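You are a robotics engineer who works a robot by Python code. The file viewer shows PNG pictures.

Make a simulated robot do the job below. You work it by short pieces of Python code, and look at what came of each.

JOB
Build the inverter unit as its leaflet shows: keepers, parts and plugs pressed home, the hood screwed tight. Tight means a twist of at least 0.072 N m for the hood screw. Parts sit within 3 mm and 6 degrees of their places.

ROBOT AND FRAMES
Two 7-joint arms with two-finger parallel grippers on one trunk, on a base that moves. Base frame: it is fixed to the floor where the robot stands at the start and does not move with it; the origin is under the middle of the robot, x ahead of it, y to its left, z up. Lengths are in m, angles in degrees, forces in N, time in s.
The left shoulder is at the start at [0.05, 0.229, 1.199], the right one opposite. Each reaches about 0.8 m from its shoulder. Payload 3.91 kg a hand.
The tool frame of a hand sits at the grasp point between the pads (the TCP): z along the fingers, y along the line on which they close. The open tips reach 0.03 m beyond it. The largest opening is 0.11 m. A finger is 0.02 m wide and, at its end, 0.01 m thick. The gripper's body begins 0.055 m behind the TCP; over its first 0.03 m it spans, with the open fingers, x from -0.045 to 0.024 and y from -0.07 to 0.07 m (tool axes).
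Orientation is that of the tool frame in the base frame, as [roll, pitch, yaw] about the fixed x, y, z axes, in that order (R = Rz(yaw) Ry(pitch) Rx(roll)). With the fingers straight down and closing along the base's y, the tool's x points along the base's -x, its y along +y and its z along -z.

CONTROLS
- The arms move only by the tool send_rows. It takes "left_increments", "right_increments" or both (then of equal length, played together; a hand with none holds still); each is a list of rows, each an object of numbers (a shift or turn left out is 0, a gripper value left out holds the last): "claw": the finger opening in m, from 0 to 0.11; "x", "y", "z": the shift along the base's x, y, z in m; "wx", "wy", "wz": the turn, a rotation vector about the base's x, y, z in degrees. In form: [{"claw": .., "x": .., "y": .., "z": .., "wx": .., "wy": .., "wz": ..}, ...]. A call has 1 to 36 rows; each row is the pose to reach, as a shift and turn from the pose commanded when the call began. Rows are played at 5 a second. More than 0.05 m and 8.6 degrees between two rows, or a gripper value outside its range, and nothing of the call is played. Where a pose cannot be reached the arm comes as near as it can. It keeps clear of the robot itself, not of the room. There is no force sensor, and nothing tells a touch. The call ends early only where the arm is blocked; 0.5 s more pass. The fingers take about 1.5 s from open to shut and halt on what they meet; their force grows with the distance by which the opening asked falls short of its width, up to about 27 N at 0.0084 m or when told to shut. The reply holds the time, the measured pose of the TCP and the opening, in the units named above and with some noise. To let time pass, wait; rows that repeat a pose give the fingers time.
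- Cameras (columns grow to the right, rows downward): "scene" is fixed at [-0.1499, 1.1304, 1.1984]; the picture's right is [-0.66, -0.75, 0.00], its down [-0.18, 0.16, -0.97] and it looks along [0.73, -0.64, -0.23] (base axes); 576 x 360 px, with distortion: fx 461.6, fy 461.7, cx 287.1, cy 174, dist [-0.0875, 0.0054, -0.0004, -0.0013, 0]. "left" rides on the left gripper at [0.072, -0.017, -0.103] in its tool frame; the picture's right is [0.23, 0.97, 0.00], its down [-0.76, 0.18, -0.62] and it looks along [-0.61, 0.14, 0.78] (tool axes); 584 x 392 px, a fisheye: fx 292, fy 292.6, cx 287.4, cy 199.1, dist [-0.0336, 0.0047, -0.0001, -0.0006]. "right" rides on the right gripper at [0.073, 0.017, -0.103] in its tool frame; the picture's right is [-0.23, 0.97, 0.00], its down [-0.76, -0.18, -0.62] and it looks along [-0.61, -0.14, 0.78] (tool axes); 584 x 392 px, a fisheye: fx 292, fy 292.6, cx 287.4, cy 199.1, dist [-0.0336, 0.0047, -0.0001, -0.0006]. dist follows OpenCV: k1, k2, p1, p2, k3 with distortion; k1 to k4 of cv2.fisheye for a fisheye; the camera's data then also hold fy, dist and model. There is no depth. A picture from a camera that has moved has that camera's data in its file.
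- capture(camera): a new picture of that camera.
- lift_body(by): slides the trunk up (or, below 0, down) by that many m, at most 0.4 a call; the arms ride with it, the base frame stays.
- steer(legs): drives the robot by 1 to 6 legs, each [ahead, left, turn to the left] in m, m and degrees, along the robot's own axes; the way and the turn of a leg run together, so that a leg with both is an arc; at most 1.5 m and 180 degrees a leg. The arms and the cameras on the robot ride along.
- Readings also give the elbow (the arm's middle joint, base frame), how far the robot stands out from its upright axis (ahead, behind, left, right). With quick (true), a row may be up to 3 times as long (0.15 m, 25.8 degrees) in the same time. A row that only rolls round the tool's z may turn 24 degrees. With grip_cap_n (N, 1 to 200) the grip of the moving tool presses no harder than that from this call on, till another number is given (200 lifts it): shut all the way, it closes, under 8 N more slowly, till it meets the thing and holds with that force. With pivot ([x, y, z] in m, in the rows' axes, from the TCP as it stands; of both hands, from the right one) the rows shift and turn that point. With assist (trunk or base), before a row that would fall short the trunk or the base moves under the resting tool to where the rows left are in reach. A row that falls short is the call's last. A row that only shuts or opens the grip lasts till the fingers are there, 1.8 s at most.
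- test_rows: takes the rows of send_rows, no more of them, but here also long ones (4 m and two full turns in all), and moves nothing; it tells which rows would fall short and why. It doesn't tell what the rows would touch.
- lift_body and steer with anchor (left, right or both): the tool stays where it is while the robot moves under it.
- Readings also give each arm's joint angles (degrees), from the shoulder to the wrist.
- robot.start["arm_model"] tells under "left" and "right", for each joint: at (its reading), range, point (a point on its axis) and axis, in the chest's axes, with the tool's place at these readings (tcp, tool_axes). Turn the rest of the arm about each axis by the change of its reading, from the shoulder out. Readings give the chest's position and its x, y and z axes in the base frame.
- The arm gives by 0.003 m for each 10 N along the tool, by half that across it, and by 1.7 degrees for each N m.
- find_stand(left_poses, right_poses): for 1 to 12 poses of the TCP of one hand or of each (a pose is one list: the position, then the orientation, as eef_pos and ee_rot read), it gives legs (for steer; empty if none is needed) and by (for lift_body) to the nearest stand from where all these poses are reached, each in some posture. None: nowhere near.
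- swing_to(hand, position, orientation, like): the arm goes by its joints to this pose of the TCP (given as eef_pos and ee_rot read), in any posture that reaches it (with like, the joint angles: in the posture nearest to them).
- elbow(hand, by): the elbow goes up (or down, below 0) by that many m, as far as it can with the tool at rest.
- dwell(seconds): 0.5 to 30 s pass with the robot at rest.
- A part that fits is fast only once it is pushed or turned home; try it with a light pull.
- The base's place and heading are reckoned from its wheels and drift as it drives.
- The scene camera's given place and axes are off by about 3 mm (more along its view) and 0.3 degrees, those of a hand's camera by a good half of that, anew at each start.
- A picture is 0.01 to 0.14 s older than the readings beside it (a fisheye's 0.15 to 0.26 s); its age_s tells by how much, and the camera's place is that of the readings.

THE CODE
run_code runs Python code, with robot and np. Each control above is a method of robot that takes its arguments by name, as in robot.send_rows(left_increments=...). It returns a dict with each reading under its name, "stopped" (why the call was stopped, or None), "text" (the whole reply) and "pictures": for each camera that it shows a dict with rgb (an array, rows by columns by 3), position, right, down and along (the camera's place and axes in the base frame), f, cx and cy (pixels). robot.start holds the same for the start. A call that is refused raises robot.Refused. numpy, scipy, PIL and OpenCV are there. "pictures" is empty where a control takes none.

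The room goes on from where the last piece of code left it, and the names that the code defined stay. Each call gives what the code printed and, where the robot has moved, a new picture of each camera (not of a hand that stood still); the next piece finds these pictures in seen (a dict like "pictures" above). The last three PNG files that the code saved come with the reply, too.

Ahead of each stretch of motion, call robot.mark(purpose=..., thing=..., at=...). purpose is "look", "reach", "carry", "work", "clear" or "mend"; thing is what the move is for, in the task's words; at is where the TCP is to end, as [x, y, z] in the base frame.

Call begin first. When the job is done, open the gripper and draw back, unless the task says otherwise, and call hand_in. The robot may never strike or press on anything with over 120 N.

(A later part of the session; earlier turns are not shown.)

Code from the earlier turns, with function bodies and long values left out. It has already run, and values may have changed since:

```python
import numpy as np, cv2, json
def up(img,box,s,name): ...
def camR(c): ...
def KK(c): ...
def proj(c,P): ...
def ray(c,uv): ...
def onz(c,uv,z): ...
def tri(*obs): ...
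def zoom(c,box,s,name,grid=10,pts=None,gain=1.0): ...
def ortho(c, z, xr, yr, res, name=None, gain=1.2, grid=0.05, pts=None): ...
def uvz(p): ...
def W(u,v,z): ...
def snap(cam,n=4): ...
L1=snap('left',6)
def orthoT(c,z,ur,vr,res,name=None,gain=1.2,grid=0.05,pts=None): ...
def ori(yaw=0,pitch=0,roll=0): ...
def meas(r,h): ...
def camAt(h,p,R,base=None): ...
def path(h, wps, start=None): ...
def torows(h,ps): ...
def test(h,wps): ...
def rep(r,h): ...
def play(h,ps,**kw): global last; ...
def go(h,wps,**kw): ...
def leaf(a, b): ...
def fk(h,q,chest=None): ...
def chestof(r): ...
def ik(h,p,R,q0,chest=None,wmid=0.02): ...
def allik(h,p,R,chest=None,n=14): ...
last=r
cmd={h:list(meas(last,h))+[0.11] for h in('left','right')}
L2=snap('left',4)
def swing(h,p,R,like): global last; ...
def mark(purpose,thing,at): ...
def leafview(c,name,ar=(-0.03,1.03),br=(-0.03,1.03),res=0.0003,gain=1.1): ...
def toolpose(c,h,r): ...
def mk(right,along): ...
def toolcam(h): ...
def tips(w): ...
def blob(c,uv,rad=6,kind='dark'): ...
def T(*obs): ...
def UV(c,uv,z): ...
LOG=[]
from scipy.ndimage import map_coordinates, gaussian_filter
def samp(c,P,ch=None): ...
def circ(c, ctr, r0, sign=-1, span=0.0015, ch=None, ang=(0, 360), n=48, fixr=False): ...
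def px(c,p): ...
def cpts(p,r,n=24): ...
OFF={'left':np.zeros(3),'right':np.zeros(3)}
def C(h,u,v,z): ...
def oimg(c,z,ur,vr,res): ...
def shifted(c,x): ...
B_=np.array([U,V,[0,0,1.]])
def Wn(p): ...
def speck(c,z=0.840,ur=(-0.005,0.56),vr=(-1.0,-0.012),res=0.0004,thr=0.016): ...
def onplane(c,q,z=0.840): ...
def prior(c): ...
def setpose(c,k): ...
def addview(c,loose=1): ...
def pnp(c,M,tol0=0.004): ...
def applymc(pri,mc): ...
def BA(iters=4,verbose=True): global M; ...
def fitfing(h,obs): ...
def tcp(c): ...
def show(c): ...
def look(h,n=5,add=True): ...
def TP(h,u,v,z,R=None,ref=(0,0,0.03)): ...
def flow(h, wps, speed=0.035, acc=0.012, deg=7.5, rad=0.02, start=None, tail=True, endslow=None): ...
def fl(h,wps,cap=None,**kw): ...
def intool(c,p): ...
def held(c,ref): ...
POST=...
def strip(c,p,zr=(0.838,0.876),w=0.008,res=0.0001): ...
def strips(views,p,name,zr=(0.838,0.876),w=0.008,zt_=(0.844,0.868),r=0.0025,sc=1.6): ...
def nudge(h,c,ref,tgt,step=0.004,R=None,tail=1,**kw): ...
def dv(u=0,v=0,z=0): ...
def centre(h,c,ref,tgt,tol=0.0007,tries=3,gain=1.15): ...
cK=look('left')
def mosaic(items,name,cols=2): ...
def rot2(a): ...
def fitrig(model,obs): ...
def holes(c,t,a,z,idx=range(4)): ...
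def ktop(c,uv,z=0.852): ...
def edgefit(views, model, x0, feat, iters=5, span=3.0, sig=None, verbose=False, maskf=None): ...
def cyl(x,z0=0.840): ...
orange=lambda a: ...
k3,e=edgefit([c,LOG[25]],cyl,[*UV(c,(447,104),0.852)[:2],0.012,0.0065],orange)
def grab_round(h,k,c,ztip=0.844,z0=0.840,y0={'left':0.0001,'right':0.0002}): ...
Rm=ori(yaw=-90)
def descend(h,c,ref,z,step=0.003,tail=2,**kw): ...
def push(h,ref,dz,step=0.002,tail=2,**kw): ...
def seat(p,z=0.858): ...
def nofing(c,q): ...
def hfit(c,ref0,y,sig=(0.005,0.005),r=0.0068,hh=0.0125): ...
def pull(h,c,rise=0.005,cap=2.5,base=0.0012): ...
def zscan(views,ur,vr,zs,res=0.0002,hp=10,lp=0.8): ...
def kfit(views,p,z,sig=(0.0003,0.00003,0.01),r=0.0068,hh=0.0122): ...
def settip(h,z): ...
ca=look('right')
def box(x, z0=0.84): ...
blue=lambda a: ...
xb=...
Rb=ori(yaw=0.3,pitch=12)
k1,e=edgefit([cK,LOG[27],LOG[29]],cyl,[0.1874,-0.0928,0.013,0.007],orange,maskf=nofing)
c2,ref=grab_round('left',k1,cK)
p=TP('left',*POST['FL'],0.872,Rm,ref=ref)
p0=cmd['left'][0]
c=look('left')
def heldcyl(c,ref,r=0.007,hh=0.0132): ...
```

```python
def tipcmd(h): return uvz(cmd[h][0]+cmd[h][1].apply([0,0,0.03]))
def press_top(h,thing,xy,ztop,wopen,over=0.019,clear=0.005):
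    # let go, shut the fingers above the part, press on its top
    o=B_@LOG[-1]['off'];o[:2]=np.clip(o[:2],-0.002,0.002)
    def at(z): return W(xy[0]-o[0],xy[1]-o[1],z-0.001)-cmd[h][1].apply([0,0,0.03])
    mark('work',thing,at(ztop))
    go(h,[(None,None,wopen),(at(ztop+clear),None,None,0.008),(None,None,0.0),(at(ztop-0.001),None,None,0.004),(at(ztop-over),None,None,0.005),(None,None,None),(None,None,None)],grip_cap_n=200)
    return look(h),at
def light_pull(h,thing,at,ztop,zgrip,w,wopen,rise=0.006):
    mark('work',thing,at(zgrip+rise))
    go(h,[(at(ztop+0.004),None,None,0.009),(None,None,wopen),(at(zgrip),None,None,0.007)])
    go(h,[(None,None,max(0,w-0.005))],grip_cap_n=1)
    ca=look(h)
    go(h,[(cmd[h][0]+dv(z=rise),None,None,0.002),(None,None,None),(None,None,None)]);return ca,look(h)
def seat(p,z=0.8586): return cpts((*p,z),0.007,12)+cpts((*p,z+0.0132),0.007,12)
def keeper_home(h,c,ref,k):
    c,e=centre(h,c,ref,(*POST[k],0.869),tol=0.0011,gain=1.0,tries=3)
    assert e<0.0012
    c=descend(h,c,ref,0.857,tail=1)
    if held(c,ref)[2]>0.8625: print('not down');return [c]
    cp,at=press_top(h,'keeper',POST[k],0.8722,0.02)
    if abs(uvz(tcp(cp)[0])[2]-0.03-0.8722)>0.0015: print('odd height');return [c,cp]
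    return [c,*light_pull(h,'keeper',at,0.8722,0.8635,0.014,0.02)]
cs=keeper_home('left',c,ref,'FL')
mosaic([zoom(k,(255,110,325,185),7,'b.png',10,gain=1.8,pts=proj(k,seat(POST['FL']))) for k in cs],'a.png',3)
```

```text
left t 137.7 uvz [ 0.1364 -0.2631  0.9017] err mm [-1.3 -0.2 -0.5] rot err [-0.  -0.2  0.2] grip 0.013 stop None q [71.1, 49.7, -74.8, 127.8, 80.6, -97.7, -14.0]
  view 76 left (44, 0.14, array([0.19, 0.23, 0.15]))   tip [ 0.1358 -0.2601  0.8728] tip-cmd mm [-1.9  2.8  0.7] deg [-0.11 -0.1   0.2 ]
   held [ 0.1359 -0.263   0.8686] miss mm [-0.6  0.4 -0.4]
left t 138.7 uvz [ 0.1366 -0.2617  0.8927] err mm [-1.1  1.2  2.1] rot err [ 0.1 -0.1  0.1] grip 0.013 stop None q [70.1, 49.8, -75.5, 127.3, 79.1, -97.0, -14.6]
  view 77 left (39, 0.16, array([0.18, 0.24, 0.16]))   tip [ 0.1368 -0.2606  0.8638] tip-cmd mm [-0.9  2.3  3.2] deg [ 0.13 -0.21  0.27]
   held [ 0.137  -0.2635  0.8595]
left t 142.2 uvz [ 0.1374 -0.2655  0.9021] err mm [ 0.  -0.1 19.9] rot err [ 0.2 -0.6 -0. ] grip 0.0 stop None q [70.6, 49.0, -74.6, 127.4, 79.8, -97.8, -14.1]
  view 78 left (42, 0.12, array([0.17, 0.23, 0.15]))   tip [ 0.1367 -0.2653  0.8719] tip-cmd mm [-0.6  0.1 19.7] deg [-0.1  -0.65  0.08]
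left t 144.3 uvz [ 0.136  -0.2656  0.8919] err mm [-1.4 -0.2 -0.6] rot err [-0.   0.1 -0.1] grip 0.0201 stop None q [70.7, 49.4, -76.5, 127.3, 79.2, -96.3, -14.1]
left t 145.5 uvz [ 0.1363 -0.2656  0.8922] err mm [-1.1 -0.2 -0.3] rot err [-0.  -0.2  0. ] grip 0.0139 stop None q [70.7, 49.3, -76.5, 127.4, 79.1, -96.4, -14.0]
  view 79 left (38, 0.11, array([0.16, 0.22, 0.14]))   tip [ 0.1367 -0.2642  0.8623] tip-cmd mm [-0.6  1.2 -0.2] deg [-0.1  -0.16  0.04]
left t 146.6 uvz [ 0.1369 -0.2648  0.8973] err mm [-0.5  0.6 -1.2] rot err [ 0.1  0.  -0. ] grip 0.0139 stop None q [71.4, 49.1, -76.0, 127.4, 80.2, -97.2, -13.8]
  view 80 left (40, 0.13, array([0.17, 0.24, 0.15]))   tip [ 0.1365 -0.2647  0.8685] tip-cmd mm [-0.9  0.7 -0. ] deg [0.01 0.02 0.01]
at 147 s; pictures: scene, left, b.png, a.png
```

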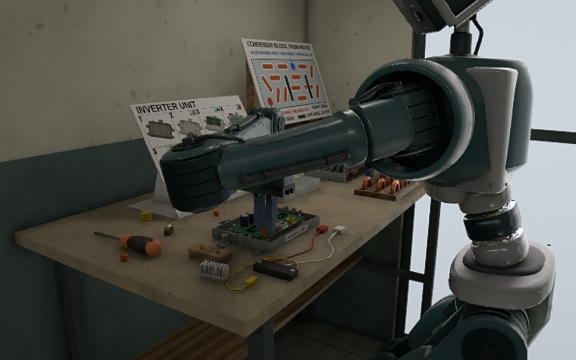

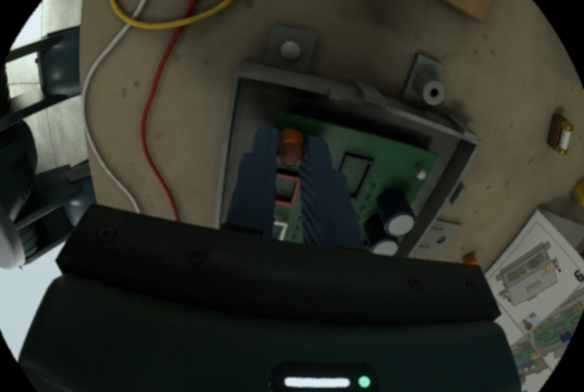

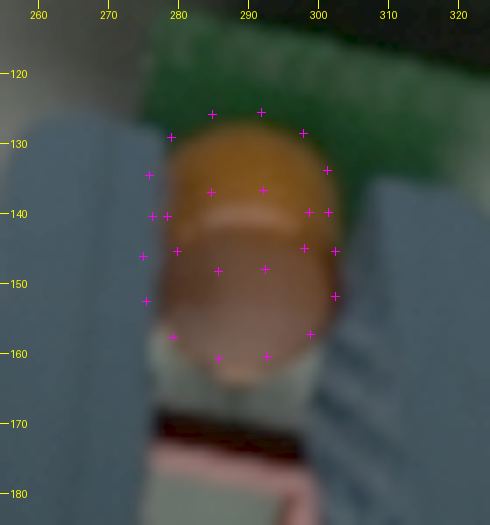

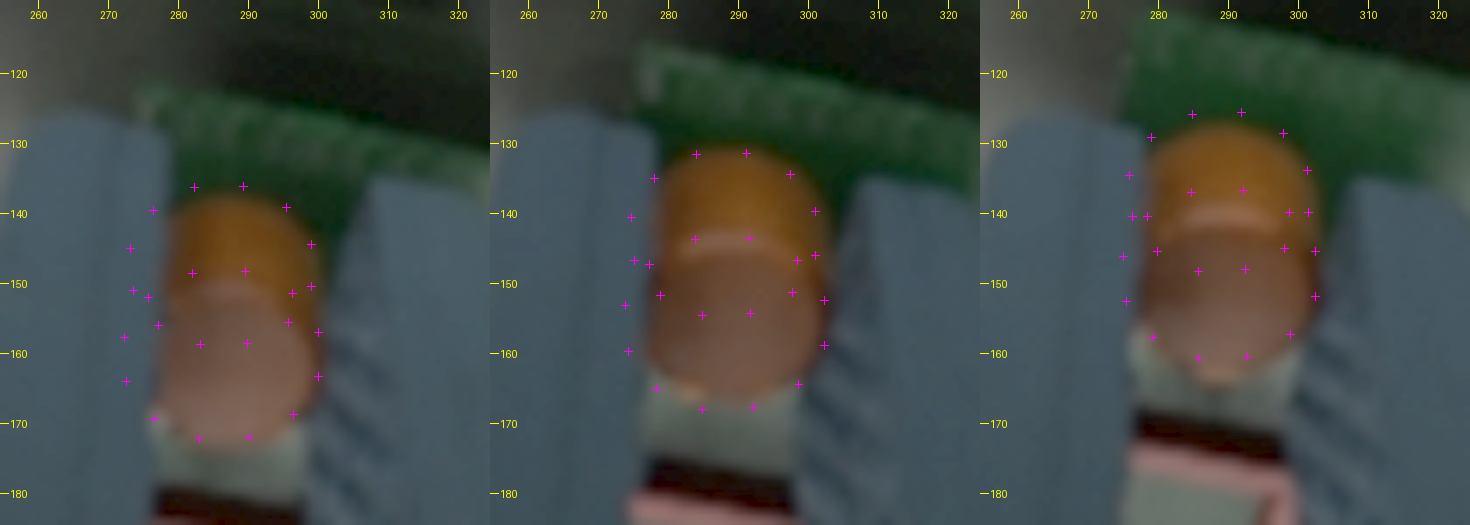

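```python
go('left',[(None,None,0.0)],grip_cap_n=200);c=look('left')
ref=intool(c,(*POST['FL'],0.8623));ref[1]=0.0001;print(ref)
p0=cmd['left'][0];mark('mend','keeper',p0-dv(z=0.004))
go('left',[(p0+dv(z=0.02),None,None,0.007),(p0+dv(z=0.007),None,None,0.005),(None,None,None),(None,None,None)])
c=look('left');print(held(c,ref))
if np.hypot(*(held(c,ref)[:2]-POST['FL']))>0.001: c,e=centre('left',c,ref,(*POST['FL'],0.869),tol=0.001,gain=1.0,tries=2)
def kpos(c):
    # keeper outline centre in the picture, rows
    b=c['rgb'].astype(float);o=orange(b)[120:185,285:292].mean(1);t=(np.median(o[25:40])+min(o[:5].mean(),o[-3:].mean()))/2
    i=np.nonzero(o>t)[0];a,b_=i[0],i[-1]
    return round(120+a-(o[a]-t)/(o[a]-o[a-1]),2),round(120+b_+(o[b_]-t)/(o[b_]-o[min(b_+1,64)]+1e-9),2)
print(kpos(c))
def step(h,dz,n=2,st=0.003):
    ps=path(h,[(cmd[h][0]+dv(z=dz),None,None,st)]);play(h,ps+[ps[-1]]*n);c=look(h);print('      keeper rows',kpos(c));return c
c=step('left',0.8605-held(c,ref)[2])
for d in(0.002,0.002,0.002,0.002,0.002): c=step('left',-d)
```

```text
left t 147.2 uvz [ 0.1369 -0.2649  0.8974] err mm [-0.5  0.5 -1.1] rot err [ 0.1  0.  -0. ] grip 0.013 stop None q [71.4, 49.1, -76.0, 127.4, 80.2, -97.2, -13.8]
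  view 81 left (43, 0.16, array([0.19, 0.23, 0.15]))   tip [ 0.1366 -0.2647  0.8684] tip-cmd mm [-0.8  0.7 -0.1] deg [ 0.01 -0.05  0.02]
[0.0012731  0.0001     0.03610799]
left t 148.9 uvz [ 0.1382 -0.2661  0.9045] err mm [ 0.8 -0.7 -1. ] rot err [ 0.1  0.  -0. ] grip 0.013 stop None q [71.9, 48.9, -75.2, 127.4, 81.1, -98.0, -13.5]
  view 82 left (44, 0.12, array([0.17, 0.22, 0.15]))   tip [ 0.1367 -0.2654  0.8749] tip-cmd mm [-0.7  0.  -0.6] deg [ 0.05 -0.09  0.06]
[ 0.1368 -0.2641  0.8688]
(np.float64(127.17), np.float64(171.92))
left t 150.1 uvz [ 0.1356 -0.2642  0.8969] err mm [-1.8  1.2 -0.3] rot err [ 0.2 -0.3  0.1] grip 0.013 stop None q [70.9, 49.4, -75.8, 127.7, 79.6, -97.0, -13.8]
  view 83 left (41, 0.15, array([0.17, 0.24, 0.15]))   tip [ 0.1363 -0.2641  0.8672] tip-cmd mm [-1.1  1.3  0. ] deg [-0.11 -0.2   0.  ]
      keeper rows (np.float64(126.37), np.float64(180.7))
left t 150.8 uvz [ 0.1359 -0.2642  0.8967] err mm [-1.5  1.2  1.5] rot err [ 0.2 -0.1  0.1] grip 0.013 stop None q [70.9, 49.2, -75.9, 127.5, 79.6, -97.1, -13.9]
  view 84 left (42, 0.12, array([0.16, 0.23, 0.14]))   tip [ 0.1363 -0.2643  0.8665] tip-cmd mm [-1.1  1.1  1.3] deg [-0.03 -0.19  0.05]
      keeper rows (np.float64(126.53), np.float64(181.06))
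left t 151.6 uvz [ 0.1363 -0.2654  0.896 ] err mm [-1.1  0.   2.8] rot err [ 0.2 -0.2  0.2] grip 0.013 stop None q [70.7, 49.2, -75.9, 127.3, 79.5, -96.9, -13.9]
  view 85 left (41, 0.14, array([0.17, 0.22, 0.14]))   tip [ 0.1367 -0.2645  0.8654] tip-cmd mm [-0.7  0.9  2.2] deg [-0.05 -0.21  0.09]
      keeper rows (np.float64(126.58), np.float64(182.14))
left t 152.3 uvz [ 0.1364 -0.2654  0.896 ] err mm [-1.   0.   4.8] rot err [ 0. -0. -0.] grip 0.013 stop None q [70.7, 49.2, -75.9, 127.2, 79.7, -96.9, -14.1]
  view 86 left (42, 0.15, array([0.18, 0.23, 0.15]))   tip [ 0.1367 -0.2645  0.8654] tip-cmd mm [-0.7  0.9  4.2] deg [-0.17 -0.    0.06]
      keeper rows (np.float64(126.48), np.float64(181.84))
left t 153.0 uvz [ 0.1363 -0.2655  0.896 ] err mm [-1.1 -0.1  6.8] rot err [ 0.1 -0.1  0.1] grip 0.0129 stop None q [70.7, 49.2, -75.9, 127.3, 79.4, -97.0, -14.0]
  view 87 left (40, 0.12, array([0.17, 0.23, 0.15]))   tip [ 0.1367 -0.2646  0.8654] tip-cmd mm [-0.6  0.8  6.2] deg [-0.06 -0.2   0.13]
      keeper rows (np.float64(126.59), np.float64(181.89))
left t 153.7 uvz [ 0.1364 -0.2655  0.8959] err mm [-1.  -0.1  8.7] rot err [ 0.2 -0.2  0.1] grip 0.0129 stop None q [70.6, 49.2, -75.9, 127.3, 79.3, -96.9, -14.0]
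  view 88 left (41, 0.12, array([0.18, 0.23, 0.15]))   tip [ 0.1368 -0.2645  0.8653] tip-cmd mm [-0.5  0.9  8.1] deg [-0.05 -0.31  0.09]
      keeper rows (np.float64(126.55), np.float64(181.9))
at 154 s; pictures: scene, left
```

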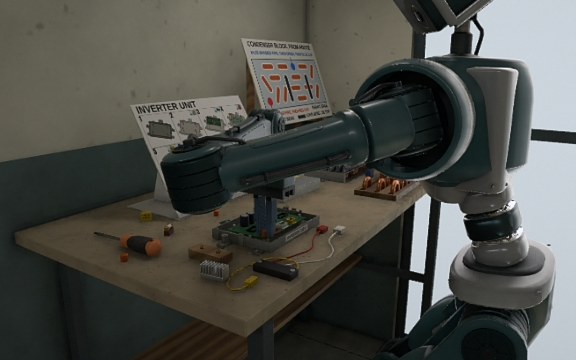

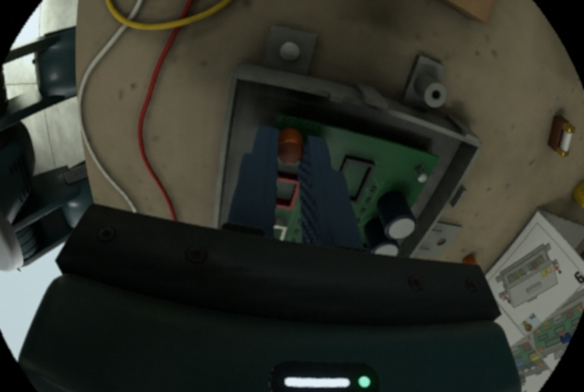

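```python
mark('work','keeper',cmd['left'][0]+dv(z=0.011))
c=step('left',0.0081);z0=uvz(tcp(c)[0])[2]
for i in range(5):
    c=step('left',0.0008,n=1)
    if uvz(tcp(c)[0])[2]-z0>0.0006: break
```

```text
left t 154.8 uvz [ 0.1366 -0.2656  0.8959] err mm [-0.8 -0.2  0.6] rot err [ 0.  -0.   0.1] grip 0.0129 stop None q [70.7, 49.2, -75.8, 127.3, 79.6, -97.0, -13.9]
  view 89 left (45, 0.14, array([0.16, 0.22, 0.14]))   tip [ 0.1368 -0.2646  0.8653] tip-cmd mm [-0.5  0.8  0. ] deg [-0.08 -0.13  0.1 ]
      keeper rows (np.float64(126.36), np.float64(181.72))
left t 155.3 uvz [ 0.1366 -0.2656  0.8959] err mm [-0.8 -0.2 -0.2] rot err [ 0.  -0.   0.1] grip 0.0129 stop None q [70.7, 49.2, -75.8, 127.4, 79.6, -97.0, -13.9]
  view 90 left (42, 0.13, array([0.18, 0.23, 0.15]))   tip [ 0.1369 -0.2646  0.8653] tip-cmd mm [-0.5  0.8 -0.8] deg [-0.14 -0.11  0.08]
      keeper rows (np.float64(126.25), np.float64(181.98))
left t 155.8 uvz [ 0.1366 -0.2656  0.8959] err mm [-0.8 -0.2 -1. ] rot err [ 0.  -0.   0.1] grip 0.0129 stop None q [70.7, 49.2, -75.8, 127.4, 79.6, -97.0, -13.9]
  view 91 left (42, 0.13, array([0.17, 0.23, 0.15]))   tip [ 0.1368 -0.2646  0.8653] tip-cmd mm [-0.5  0.8 -1.6] deg [-0.16 -0.1   0.1 ]
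      keeper rows (np.float64(126.24), np.float64(181.97))
left t 156.3 uvz [ 0.1366 -0.2656  0.8959] err mm [-0.8 -0.2 -1.8] rot err [ 0.  -0.   0.1] grip 0.0129 stop None q [70.7, 49.2, -75.8, 127.4, 79.6, -97.0, -13.9]
  view 92 left (41, 0.13, array([0.17, 0.23, 0.15]))   tip [ 0.1368 -0.2647  0.8653] tip-cmd mm [-0.5  0.7 -2.4] deg [-0.13 -0.04  0.1 ]
      keeper rows (np.float64(126.25), np.float64(181.61))
left t 156.8 uvz [ 0.1369 -0.2658  0.8969] err mm [-0.5 -0.4 -1.6] rot err [ 0.  -0.   0.1] grip 0.0129 stop None q [71.0, 49.1, -75.6, 127.5, 80.0, -97.3, -13.6]
  view 93 left (42, 0.17, array([0.2 , 0.25, 0.15]))   tip [ 0.1364 -0.2648  0.8665] tip-cmd mm [-1.   0.6 -2. ] deg [-0.2   0.05  0.06]
      keeper rows (np.float64(126.1), np.float64(180.1))
at 157 s; pictures: scene
```

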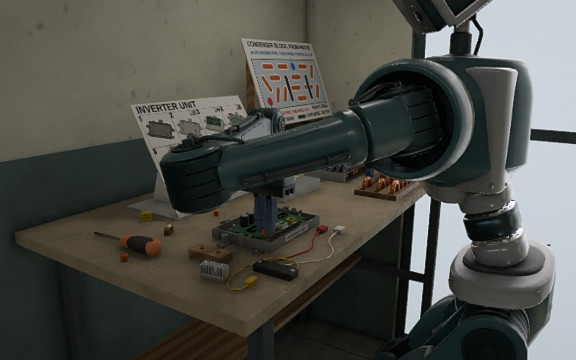

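```python
mark('mend','keeper',cmd['left'][0]+dv(z=0.015))
for i in range(4): c=step('left',0.0008,n=1)
```

```text
left t 157.3 uvz [ 0.1369 -0.2658  0.8973] err mm [-0.5 -0.4 -2. ] rot err [ 0.  -0.   0.1] grip 0.0129 stop None q [71.0, 49.1, -75.5, 127.5, 80.1, -97.4, -13.7]
  view 94 left (42, 0.13, array([0.16, 0.22, 0.14]))   tip [ 0.1362 -0.2649  0.8681] tip-cmd mm [-1.1  0.5 -1.2] deg [-0.05 -0.03  0.13]
      keeper rows (np.float64(126.17), np.float64(178.52))
left t 158.0 uvz [ 0.136  -0.2651  0.8988] err mm [-1.4  0.3 -1.3] rot err [-0.1 -0.   0.1] grip 0.0129 stop None q [71.0, 49.2, -75.4, 127.6, 80.2, -97.4, -13.7]
  view 95 left (41, 0.15, array([0.17, 0.24, 0.15]))   tip [ 0.1359 -0.2647  0.8691] tip-cmd mm [-1.4  0.7 -1. ] deg [-0.19 -0.07  0.1 ]
      keeper rows (np.float64(126.14), np.float64(177.88))
left t 158.5 uvz [ 0.1362 -0.2651  0.8993] err mm [-1.2  0.3 -1.6] rot err [-0.1  0.1 -0. ] grip 0.0129 stop None q [71.1, 49.2, -75.3, 127.4, 80.4, -97.4, -13.8]
  view 96 left (42, 0.14, array([0.17, 0.23, 0.15]))   tip [ 0.136  -0.2648  0.8695] tip-cmd mm [-1.4  0.6 -1.4] deg [-0.14 -0.    0.12]
      keeper rows (np.float64(126.11), np.float64(177.72))
left t 159.1 uvz [ 0.1359 -0.2643  0.9014] err mm [-1.5  1.1 -0.3] rot err [-0.1 -0.   0.1] grip 0.0129 stop None q [71.3, 49.2, -75.2, 127.6, 80.6, -97.6, -13.7]
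  view 97 left (45, 0.13, array([0.16, 0.23, 0.14]))   tip [ 0.1361 -0.2644  0.8713] tip-cmd mm [-1.2  1.  -0.4] deg [-0.22  0.01  0.11]
      keeper rows (np.float64(126.23), np.float64(176.12))
at 159 s; pictures: scene, left
```

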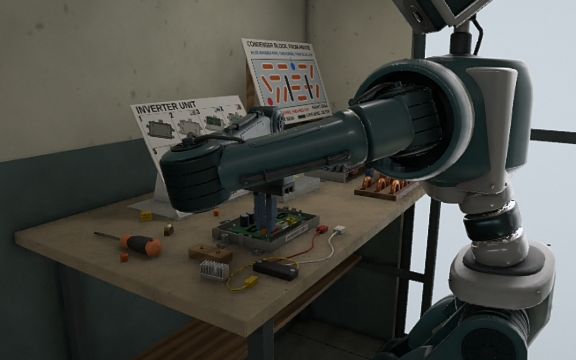

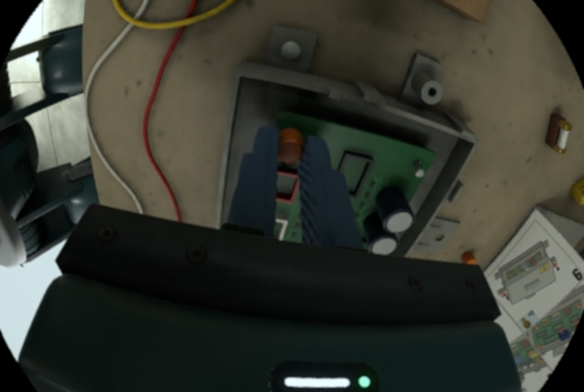

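```python
def tipz(c): P,R=tcp(c);return (P+R.apply([0,0,0.03]))[2]
def home(h,thing,c,ref,zhome,over=0.0075,lag=0.0013,neutral=None,step=0.003):
    # slide to the seat, press, then a light pull; returns the views
    dz=held(c,ref)[2]-zhome;mark('work',thing,cmd[h][0]-dv(z=dz))
    ps=path(h,[(cmd[h][0]-dv(z=dz+over),None,None,step)]);play(h,ps+[ps[-1]]*2);cp=look(h);print('   pressed: part bottom',held(cp,ref))
    return cp
def tug(h,thing,cp,lag=0.0013):
    n={'left':-0.0003,'right':0.0008}[h];up=cp['off'][2]-n+lag;mark('work',thing,cmd[h][0]+dv(z=up))
    ps=path(h,[(cmd[h][0]+dv(z=up-0.002),None,None,0.004),(cmd[h][0]+dv(z=up),None,None,0.001)]);play(h,ps+[ps[-1]]*2);ct=look(h)
    r=tipz(ct)-tipz(cp);print('   tug: hand rose mm',round(r*1000,2));return ct,r
ref=intool(LOG[88],(*POST['FL'],0.8587));ref[1]=0.0001
p0=cmd['left'][0]
go('left',[(p0+dv(z=0.014),None,None,0.007),(p0+dv(z=0.004),None,None,0.005),(None,None,None),(None,None,None)])
c=look('left');print(held(c,ref))
if np.hypot(*(held(c,ref)[:2]-POST['FL']))>0.001: c,e=centre('left',c,ref,(*POST['FL'],0.869),tol=0.001,gain=1.0,tries=2)
cp=home('left','keeper',c,ref,0.8587);ct,r=tug('left','keeper',cp)
if r<0.0004:
    go('left',[(None,None,0.02)]);cr=look('left')
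    mosaic([zoom(k,(255,110,325,185),7,'b.png',10,gain=1.8,pts=proj(k,seat(POST['FL']))) for k in(cp,ct,cr)],'a.png',3)
```

```text
left t 160.3 uvz [ 0.138  -0.265   0.9036] err mm [ 0.6  0.4 -2.1] rot err [-0.3  0.2  0.1] grip 0.0129 stop None q [71.5, 49.0, -74.8, 127.3, 81.2, -98.0, -13.8]
  view 98 left (45, 0.12, array([0.17, 0.21, 0.14]))   tip [ 0.1369 -0.2651  0.8742] tip-cmd mm [-0.4  0.3 -1.5] deg [-0.11  0.19  0.1 ]
[ 0.137  -0.2639  0.8676]
left t 162.0 uvz [ 0.1373 -0.2644  0.8956] err mm [-0.1  1.   6.3] rot err [-0.1 -0.4  0. ] grip 0.0129 stop None q [70.3, 49.3, -75.5, 127.4, 79.2, -96.9, -14.1]
  view 99 left (41, 0.14, array([0.17, 0.23, 0.15]))   tip [ 0.1368 -0.2646  0.8653] tip-cmd mm [-0.5  0.8  6. ] deg [-0.28 -0.33  0.08]
   pressed: part bottom [ 0.137  -0.2635  0.8587]
left t 163.3 uvz [ 0.1374 -0.2644  0.8957] err mm [ 0.   1.  -1.2] rot err [-0.2 -0.2  0. ] grip 0.0129 stop None q [70.3, 49.3, -75.4, 127.5, 79.4, -97.0, -14.0]
  view 100 left (43, 0.11, array([0.16, 0.21, 0.14]))   tip [ 0.1368 -0.2647  0.8653] tip-cmd mm [-0.5  0.7 -1.6] deg [-0.32 -0.2   0.08]
   tug: hand rose mm -0.02
left t 163.9 uvz [ 0.1356 -0.2654  0.8971] err mm [-1.8  0.   0.2] rot err [-0.1 -0.2  0. ] grip 0.02 stop None q [70.5, 49.4, -75.2, 127.8, 79.7, -97.2, -13.9]
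  view 101 left (42, 0.15, array([0.21, 0.24, 0.15]))   tip [ 0.1354 -0.2645  0.8669] tip-cmd mm [-2.   0.9 -0.1] deg [-0.36 -0.27  0.03]
at 164 s; pictures: scene, left, b.png, a.png
```

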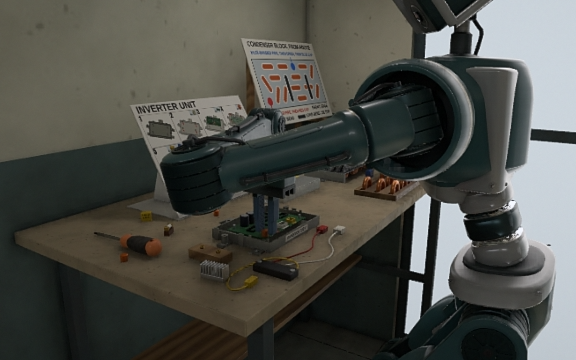

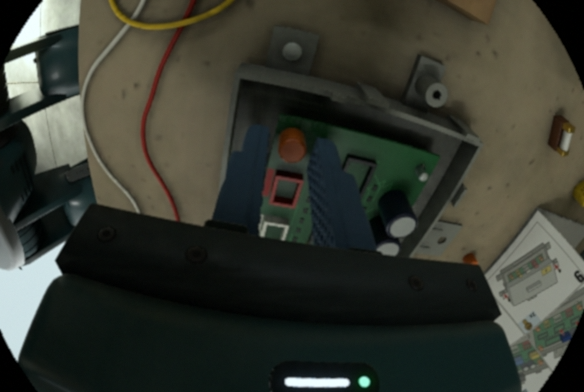

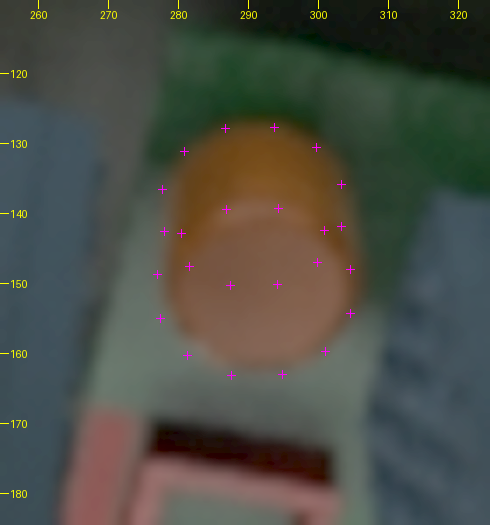

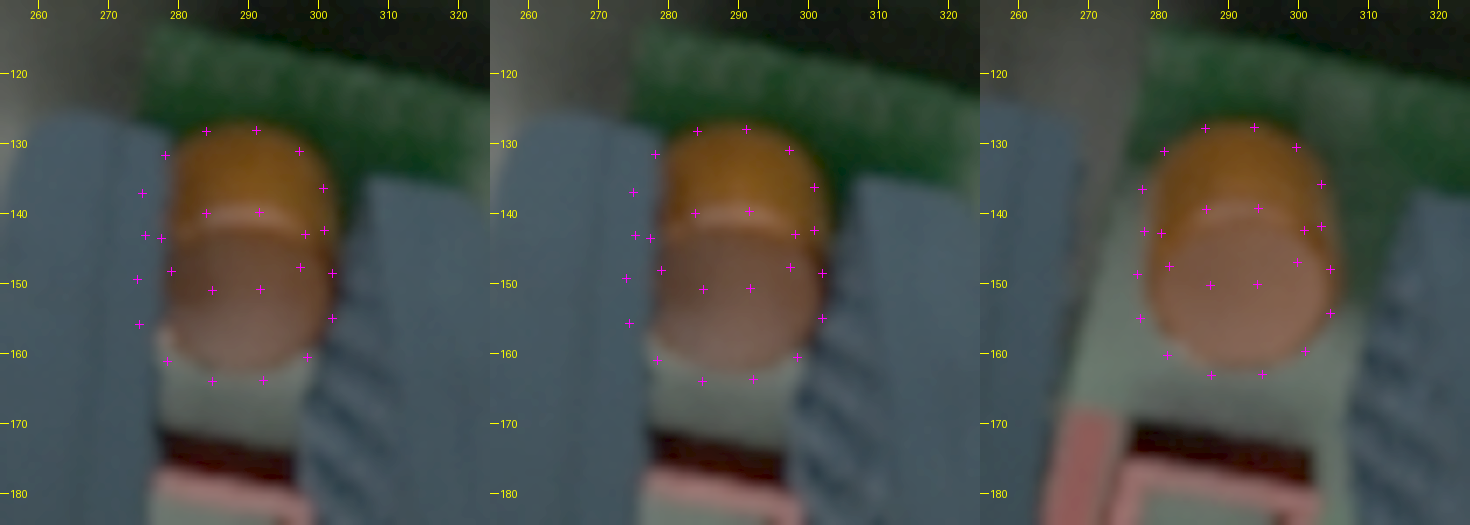

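```python
k2=UV(L2,(249.5,213.5),0.8532);print(k2,UV(L1,(248,210),0.8532))
OFF['left']=dv(-0.001,0.0008,0)
p=TP('left',k2[0],k2[1],0.882);p0=cmd['left'][0];mark('reach','keeper',p-dv(z=0.038))
fl('left',[(p0+dv(z=0.05),None,None),(p+dv(z=0.03),None,0.028),(p,None,None)],rad=0.025,speed=0.04)
c=look('left')
def kfree(views,p):
    x,e=edgefit(views,lambda x:cyl([x[0],x[1],0.0133,0.0069]),[p[0],p[1]],orange,maskf=nofing,span=4);print(x.round(4),e);return x
k2=kfree([c],k2)
zoom(c,(240,90,340,180),8,'a.png',10,gain=1.5,pts=proj(c,seat(k2,0.84)))
```

```text
[ 0.3075 -0.0479  0.8532] [ 0.3072 -0.0469  0.8532]
left t 167.0 uvz [ 0.307  -0.0485  0.9114] err mm [-1.5  0.2 -0.6] rot err [-0.2  0.3 -0.3] grip 0.0278 stop None q [74.9, 56.0, -70.3, 79.5, 80.7, -95.5, -68.4]
  view 102 left (36, 0.13, array([0.21, 0.32, 0.21]))   tip [ 0.3066 -0.047   0.8822] tip-cmd mm [-1.9  1.7  0.2] deg [-0.17  0.3  -0.14]
[ 0.31   -0.0483] 0.28
at 167 s; pictures: scene, left, a.png
```

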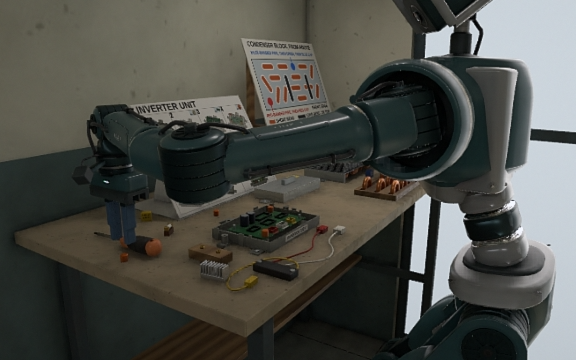

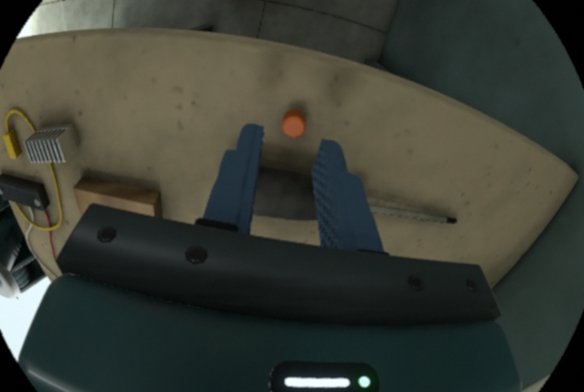

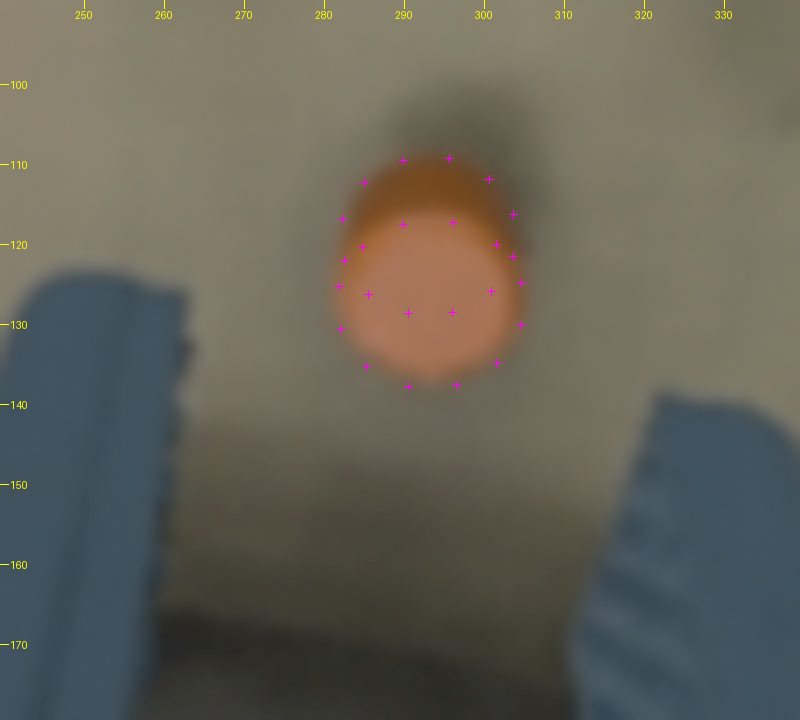

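```python
def rowfit(c,ref,r=0.007,hh=0.0133):
    P,R=tcp(c);f=orange(c['rgb'].astype(float));out=[]
    for sx,dz in((1,0),(-1,-hh)):
        s=np.linspace(-0.003,0.003,61);X=P+R.apply(np.c_[ref[0]+sx*r+s,np.full(61,ref[1]),np.full(61,ref[2]+dz)])
        g=0
        for dy in(-0.001,0,0.001):
            uv=proj(c,X+R.apply([0,dy,0]));g=g+map_coordinates(f,[uv[:,1],uv[:,0]],order=3)
        gr=-np.gradient(g)*sx;w=np.clip(gr-gr.max()*0.6,0,None);out.append(w@s/w.sum())
    print('   edge offsets mm',(np.array(out)*1000).round(2));return float(np.mean(out))
print(rowfit(LOG[39],np.array([-0.0005,0.0002,0.0331])),rowfit(LOG[74],np.array([-0.0029,0.0001,0.0343])))
k2=k2+[0,0.0005]
mark('reach','keeper',TP('left',k2[0],k2[1],0.844))
c2,ref=grab_round('left',k2,c);d=rowfit(c2,ref)
assert 0.010<last['left_grip_width']<0.015
if abs(d)<0.0015: ref[0]+=d
OFF['left']=dv(-0.0015,0.0012,0.0005)
p=TP('left',*POST['BL'],0.872,Rm,ref=ref);mark('carry','keeper',p-dv(z=0.013));p0=cmd['left'][0]
fl('left',[(p0+dv(z=0.06),None,None),(p+dv(z=0.03),None,None),(p,None,None)],rad=0.02)
c=look('left');print(held(c,ref))
zoom(c,(240,100,340,190),8,'a.png',10,gain=1.5,pts=proj(c,[W(*POST['BL'],z) for z in(0.8586,0.867)]+heldcyl(c,ref)))
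```

```text
edge offsets mm [-0.51  1.68]
   edge offsets mm [-1.15  1.15]
0.0005841596422888527 6.744614588767399e-08
left t 168.3 uvz [ 0.3092 -0.0495  0.8723] err mm [-2.7 -0.1 -1.8] rot err [-0.2  0.2 -0.3] grip 0.0278 stop None q [71.0, 54.9, -71.1, 77.8, 79.0, -90.9, -69.0]
left t 169.3 uvz [ 0.3091 -0.0496  0.8723] err mm [-2.8 -0.2 -1.8] rot err [-0.2  0.2 -0.3] grip 0.0131 stop None q [71.0, 54.9, -71.0, 77.8, 79.0, -90.9, -69.0]
  view 103 left (28, 0.18, array([0.21, 0.25, 0.16]))   tip [ 0.3095 -0.0486  0.8428] tip-cmd mm [-2.4  0.8 -1.2] deg [-0.12  0.27 -0.14]
ref [0.0009 0.0005 0.0328]
   edge offsets mm [-0.54  0.22]
left t 172.3 uvz [ 0.2171 -0.2646  0.9031] err mm [-0.5  0.2 -1.2] rot err [-0.2  0.1 -0. ] grip 0.0131 stop None q [72.5, 42.9, -73.4, 109.6, 79.6, -98.3, -25.9]
  view 104 left (53, 0.13, array([0.16, 0.19, 0.1 ]))   tip [ 0.2156 -0.2644  0.8747] tip-cmd mm [-2.   0.4  0.4] deg [-0.27  0.16 -0.02]
[ 0.2157 -0.2637  0.8719]
at 172 s; pictures: scene, left, a.png
```

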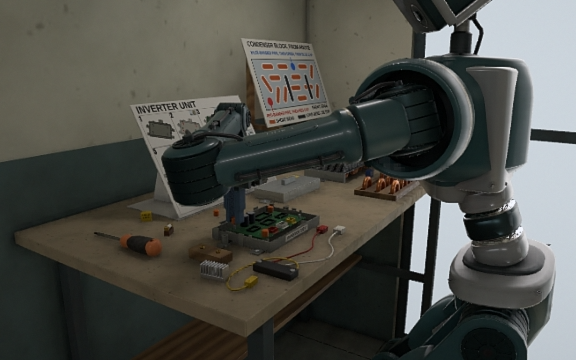

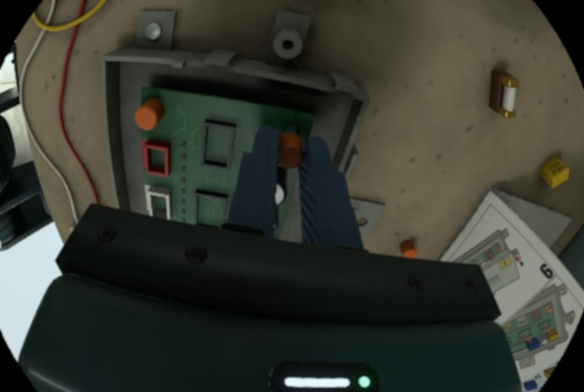

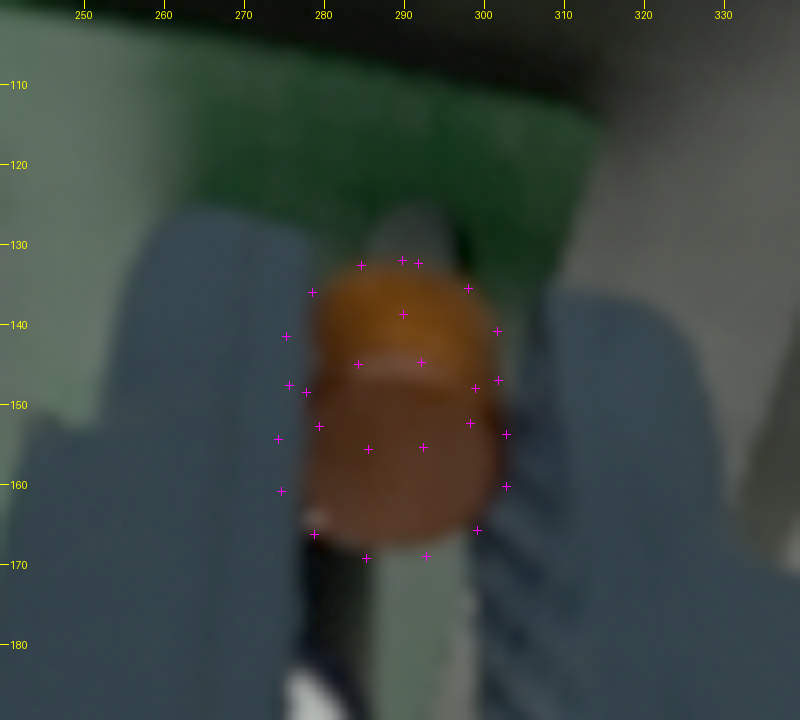

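```python
def keeper_home(h,c,ref,xy,tol=0.001):
    c,e=centre(h,c,ref,(*xy,0.869),tol=tol,gain=1.0,tries=3)
    assert e<0.0012
    cp=home(h,'keeper',c,ref,0.8587)
    if held(cp,ref)[2]>0.8595: print('not down');return [c,cp]
    ct,r=tug(h,'keeper',cp)
    if r>0.0004: print('came up');return [cp,ct]
    go(h,[(None,None,0.02)]);cr=look(h);print('   sprang mm',round((tipz(cr)-tipz(ct))*1000,2))
    return [cp,ct,cr]
cs=keeper_home('left',c,ref,(0.2167,-0.2628))
mosaic([zoom(k,(255,110,325,185),7,'a.png',10,gain=1.8,pts=proj(k,seat(POST['BL']))) for k in cs],'a.png',3)
```

```text
left t 173.0 uvz [ 0.2168 -0.2635  0.8994] err mm [-1.8  0.4 -2. ] rot err [-0.2  0.2 -0. ] grip 0.0131 stop None q [72.2, 43.1, -73.5, 109.4, 79.4, -98.0, -26.3]
  view 105 left (52, 0.11, array([0.15, 0.19, 0.1 ]))   tip [ 0.2171 -0.2625  0.8717] tip-cmd mm [-1.5  1.4  0.3] deg [-0.21  0.23  0.01]
   held [ 0.2172 -0.2618  0.8689] miss mm [ 0.5  1.  -0.1]
left t 173.6 uvz [ 0.2168 -0.2653  0.9011] err mm [-1.3 -0.4 -0.3] rot err [-0.2  0.2 -0.1] grip 0.0131 stop None q [72.2, 42.8, -73.6, 109.3, 79.3, -98.0, -26.1]
  view 106 left (49, 0.1, array([0.17, 0.19, 0.1 ]))   tip [ 0.2169 -0.2639  0.871 ] tip-cmd mm [-1.2  1.  -0.4] deg [-0.21  0.23  0.01]
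   held [ 0.217  -0.2632  0.8682] miss mm [ 0.3 -0.4 -0.8]
left t 175.4 uvz [ 0.2168 -0.2632  0.8912] err mm [-1.3  1.7  6.8] rot err [-0.1  0.1  0.1] grip 0.0131 stop None q [73.0, 43.2, -75.8, 109.1, 79.3, -96.3, -26.2]
  view 107 left (47, 0.1, array([0.16, 0.18, 0.11]))   tip [ 0.2167 -0.2634  0.8617] tip-cmd mm [-1.4  1.5  7.3] deg [-0.12  0.01  0.05]
   pressed: part bottom [ 0.2168 -0.2627  0.8589]
left t 176.6 uvz [ 0.2169 -0.2631  0.8912] err mm [-1.2  1.8 -2.1] rot err [-0.1  0.2 -0. ] grip 0.0131 stop None q [73.1, 43.2, -75.7, 109.1, 79.5, -96.5, -26.1]
  view 108 left (46, 0.1, array([0.15, 0.19, 0.12]))   tip [ 0.2167 -0.2633  0.8617] tip-cmd mm [-1.4  1.6 -1.6] deg [-0.1   0.3   0.03]
   tug: hand rose mm 0.01
left t 177.2 uvz [ 0.2184 -0.2658  0.8919] err mm [ 0.3 -0.9 -1.4] rot err [-0.2  0.2 -0. ] grip 0.0202 stop None q [73.2, 43.0, -75.7, 109.0, 79.6, -96.6, -26.1]
  view 109 left (48, 0.11, array([0.15, 0.19, 0.11]))   tip [ 0.2175 -0.2645  0.8628] tip-cmd mm [-0.6  0.3 -0.5] deg [-0.1   0.3   0.01]
   sprang mm 1.12
at 177 s; pictures: scene, left, a.png
```

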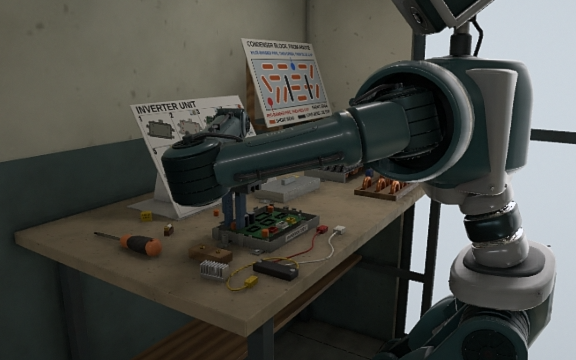

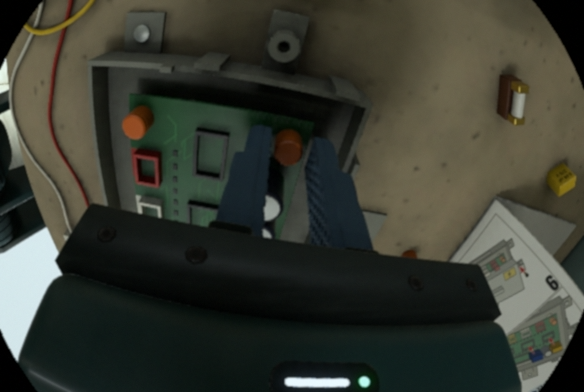

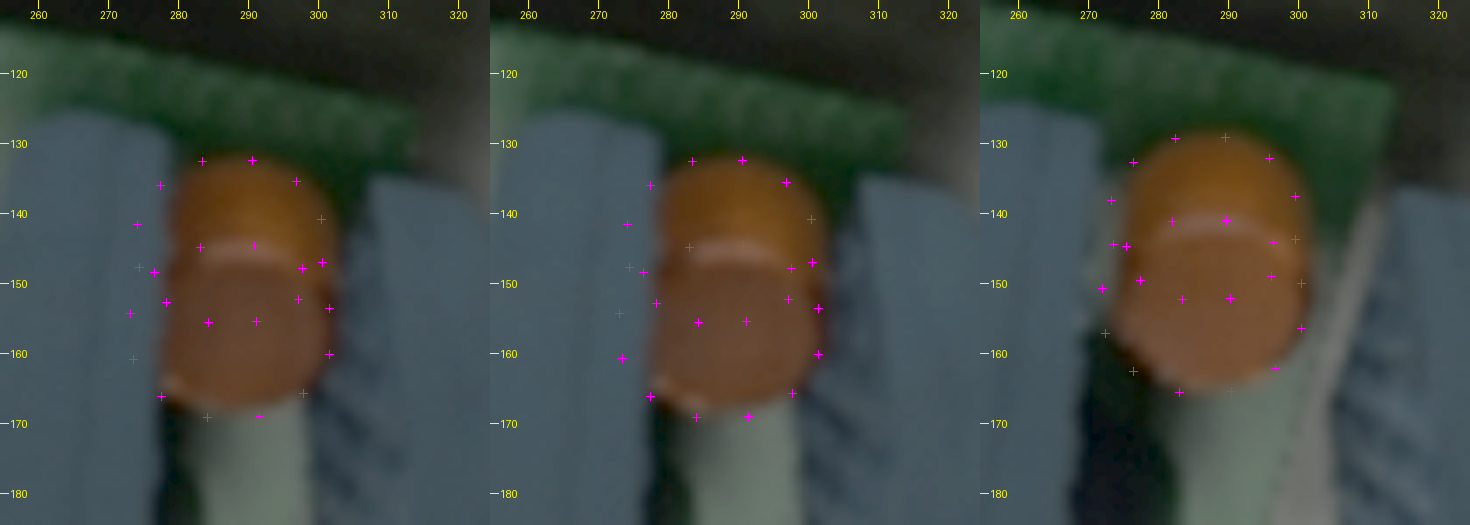

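```python
k3=kfree([LOG[38],LOG[25],LOG[59]],k3)
OFF['left']=dv(-0.0018,0.001,0)
p=TP('left',k3[0],k3[1],0.868);p0=cmd['left'][0];mark('reach','keeper',p-dv(z=0.024))
fl('left',[(p0+dv(z=0.05),None,None),(p+dv(z=0.04),None,0.028),(p,None,None)],rad=0.022,speed=0.04)
c=look('left');kk=kfree([c],k3)
assert np.linalg.norm(kk-k3)<0.002
c2,ref=grab_round('left',(k3+kk)/2,c);d=rowfit(c2,ref)
assert 0.010<last['left_grip_width']<0.015
if abs(d)<0.0015: ref[0]+=d
OFF['left']=dv(-0.001,0.0005,0.0005)
p=TP('left',*POST['FR'],0.872,Rm,ref=ref);mark('carry','keeper',p-dv(z=0.013));p0=cmd['left'][0]
fl('left',[(p0+dv(z=0.06),None,None),(p+dv(z=0.028),None,None),(p,None,None)],rad=0.02)
c=look('left');print(held(c,ref))
zoom(c,(240,100,340,190),8,'a.png',10,gain=1.5,pts=proj(c,[W(*POST['FR'],z) for z in(0.8586,0.867)]+heldcyl(c,ref)))
```

```text
[ 0.3449 -0.3501] 0.5
left t 179.7 uvz [ 0.3458 -0.351   0.8973] err mm [-0.9  0.1 -0.7] rot err [-0.2  0.2 -0. ] grip 0.0282 stop None q [79.8, 16.4, -77.9, 67.7, 77.6, -94.6, -40.2]
  view 110 left (30, 0.16, array([0.23, 0.29, 0.3 ]))   tip [ 0.345  -0.3495  0.8692] tip-cmd mm [-1.7  1.6  1.2] deg [-0.16  0.1   0.02]
[ 0.3449 -0.3505] 0.24
left t 180.7 uvz [ 0.3457 -0.3529  0.8714] err mm [-0.9 -1.  -1.7] rot err [-0.2  0.2 -0. ] grip 0.0282 stop None q [77.5, 15.8, -78.7, 66.7, 76.0, -92.3, -40.6]
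left t 181.5 uvz [ 0.3458 -0.3526  0.8713] err mm [-0.8 -0.7 -1.8] rot err [-0.2  0.2 -0. ] grip 0.0132 stop None q [77.5, 15.8, -78.7, 66.7, 76.0, -92.3, -40.6]
  view 111 left (19, 0.17, array([0.27, 0.32, 0.3 ]))   tip [ 0.3452 -0.3516  0.8427] tip-cmd mm [-1.5  0.3 -0.4] deg [-0.03  0.14  0.01]
ref [ 0.0013 -0.0003  0.0327]
   edge offsets mm [-0.09  1.43]
left t 184.4 uvz [ 0.1355 -0.3999  0.9023] err mm [-3.   2.3 -1.9] rot err [-0.1 -0.  -0.2] grip 0.0132 stop None q [77.3, 22.5, -81.8, 115.7, 80.9, -97.9, 1.8]
  view 112 left (41, 0.09, array([0.24, 0.21, 0.15]))   tip [ 0.1353 -0.4004  0.8746] tip-cmd mm [-3.2  1.8  0.3] deg [-0.17  0.04  0.03]
[ 0.1354 -0.3984  0.8718]
at 184 s; pictures: scene, left, a.png
```

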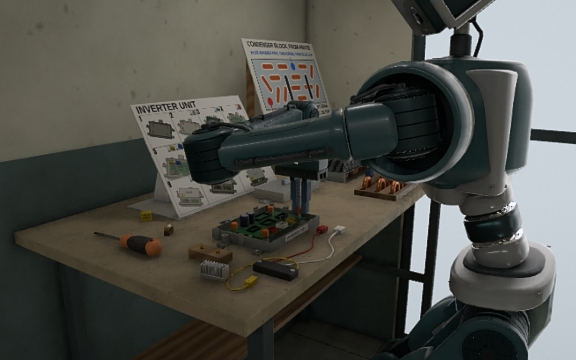

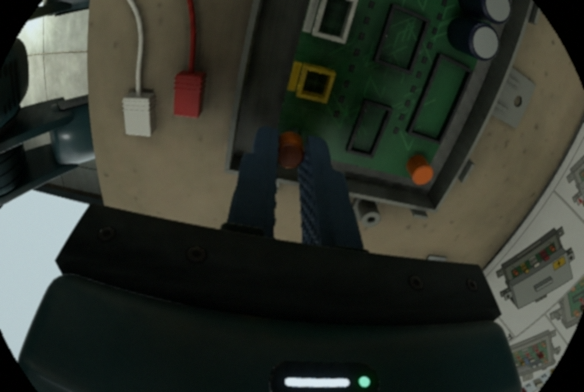

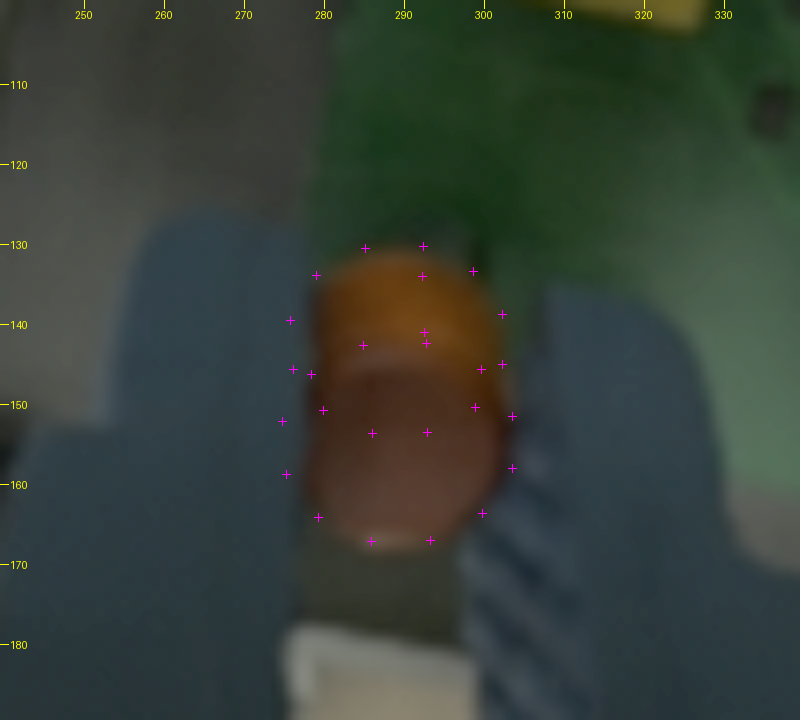

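```python
ref[0]-=0.0005
cs=keeper_home('left',c,ref,(0.1379,-0.3997),tol=0.0011)
mosaic([zoom(k,(255,110,325,185),7,'a.png',10,gain=1.8,pts=proj(k,seat(POST['FR']))) for k in cs],'a.png',3)
```

```text
left t 184.9 uvz [ 0.1386 -0.4015  0.9006] err mm [-2.4  1.5 -0.8] rot err [-0.1  0.1  0.1] grip 0.0132 stop None q [77.2, 22.2, -81.9, 114.9, 80.6, -97.7, 1.2]
  view 113 left (40, 0.1, array([0.24, 0.21, 0.14]))   tip [ 0.1368 -0.4008  0.8726] tip-cmd mm [-4.2  2.2  1.1] deg [-0.15  0.05  0.  ]
   held [ 0.1369 -0.3993  0.8698] miss mm [-1.   0.4  0.8]
left t 186.9 uvz [ 0.1373 -0.4012  0.8884] err mm [-3.7  1.8  5.6] rot err [-0.1  0.2 -0.1] grip 0.0132 stop None q [76.0, 22.2, -83.0, 114.5, 79.1, -96.8, 0.8]
  view 114 left (38, 0.1, array([0.23, 0.19, 0.14]))   tip [ 0.1377 -0.4013  0.8595] tip-cmd mm [-3.3  1.7  6.7] deg [-0.02  0.15 -0.13]
   pressed: part bottom [ 0.1378 -0.3998  0.8568]
left t 188.2 uvz [ 0.1375 -0.4012  0.8884] err mm [-3.5  1.8 -2.7] rot err [-0.2  0.3 -0.1] grip 0.0132 stop None q [76.0, 22.2, -82.9, 114.6, 79.3, -96.9, 0.9]
  view 115 left (38, 0.1, array([0.23, 0.18, 0.14]))   tip [ 0.1376 -0.4013  0.8595] tip-cmd mm [-3.4  1.6 -1.7] deg [ 0.01  0.41 -0.07]
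   tug: hand rose mm -0.08
left t 188.9 uvz [ 0.1402 -0.4023  0.8903] err mm [-0.8  0.7 -0.8] rot err [-0.4  0.1 -0.1] grip 0.02 stop None q [76.0, 22.3, -82.7, 114.5, 79.1, -96.6, 0.7]
  view 116 left (40, 0.09, array([0.21, 0.18, 0.13]))   tip [ 0.14   -0.4028  0.8605] tip-cmd mm [-1.   0.2 -0.6] deg [-0.41  0.2  -0.03]
   sprang mm 1.07
at 189 s; pictures: scene, left, a.png
```

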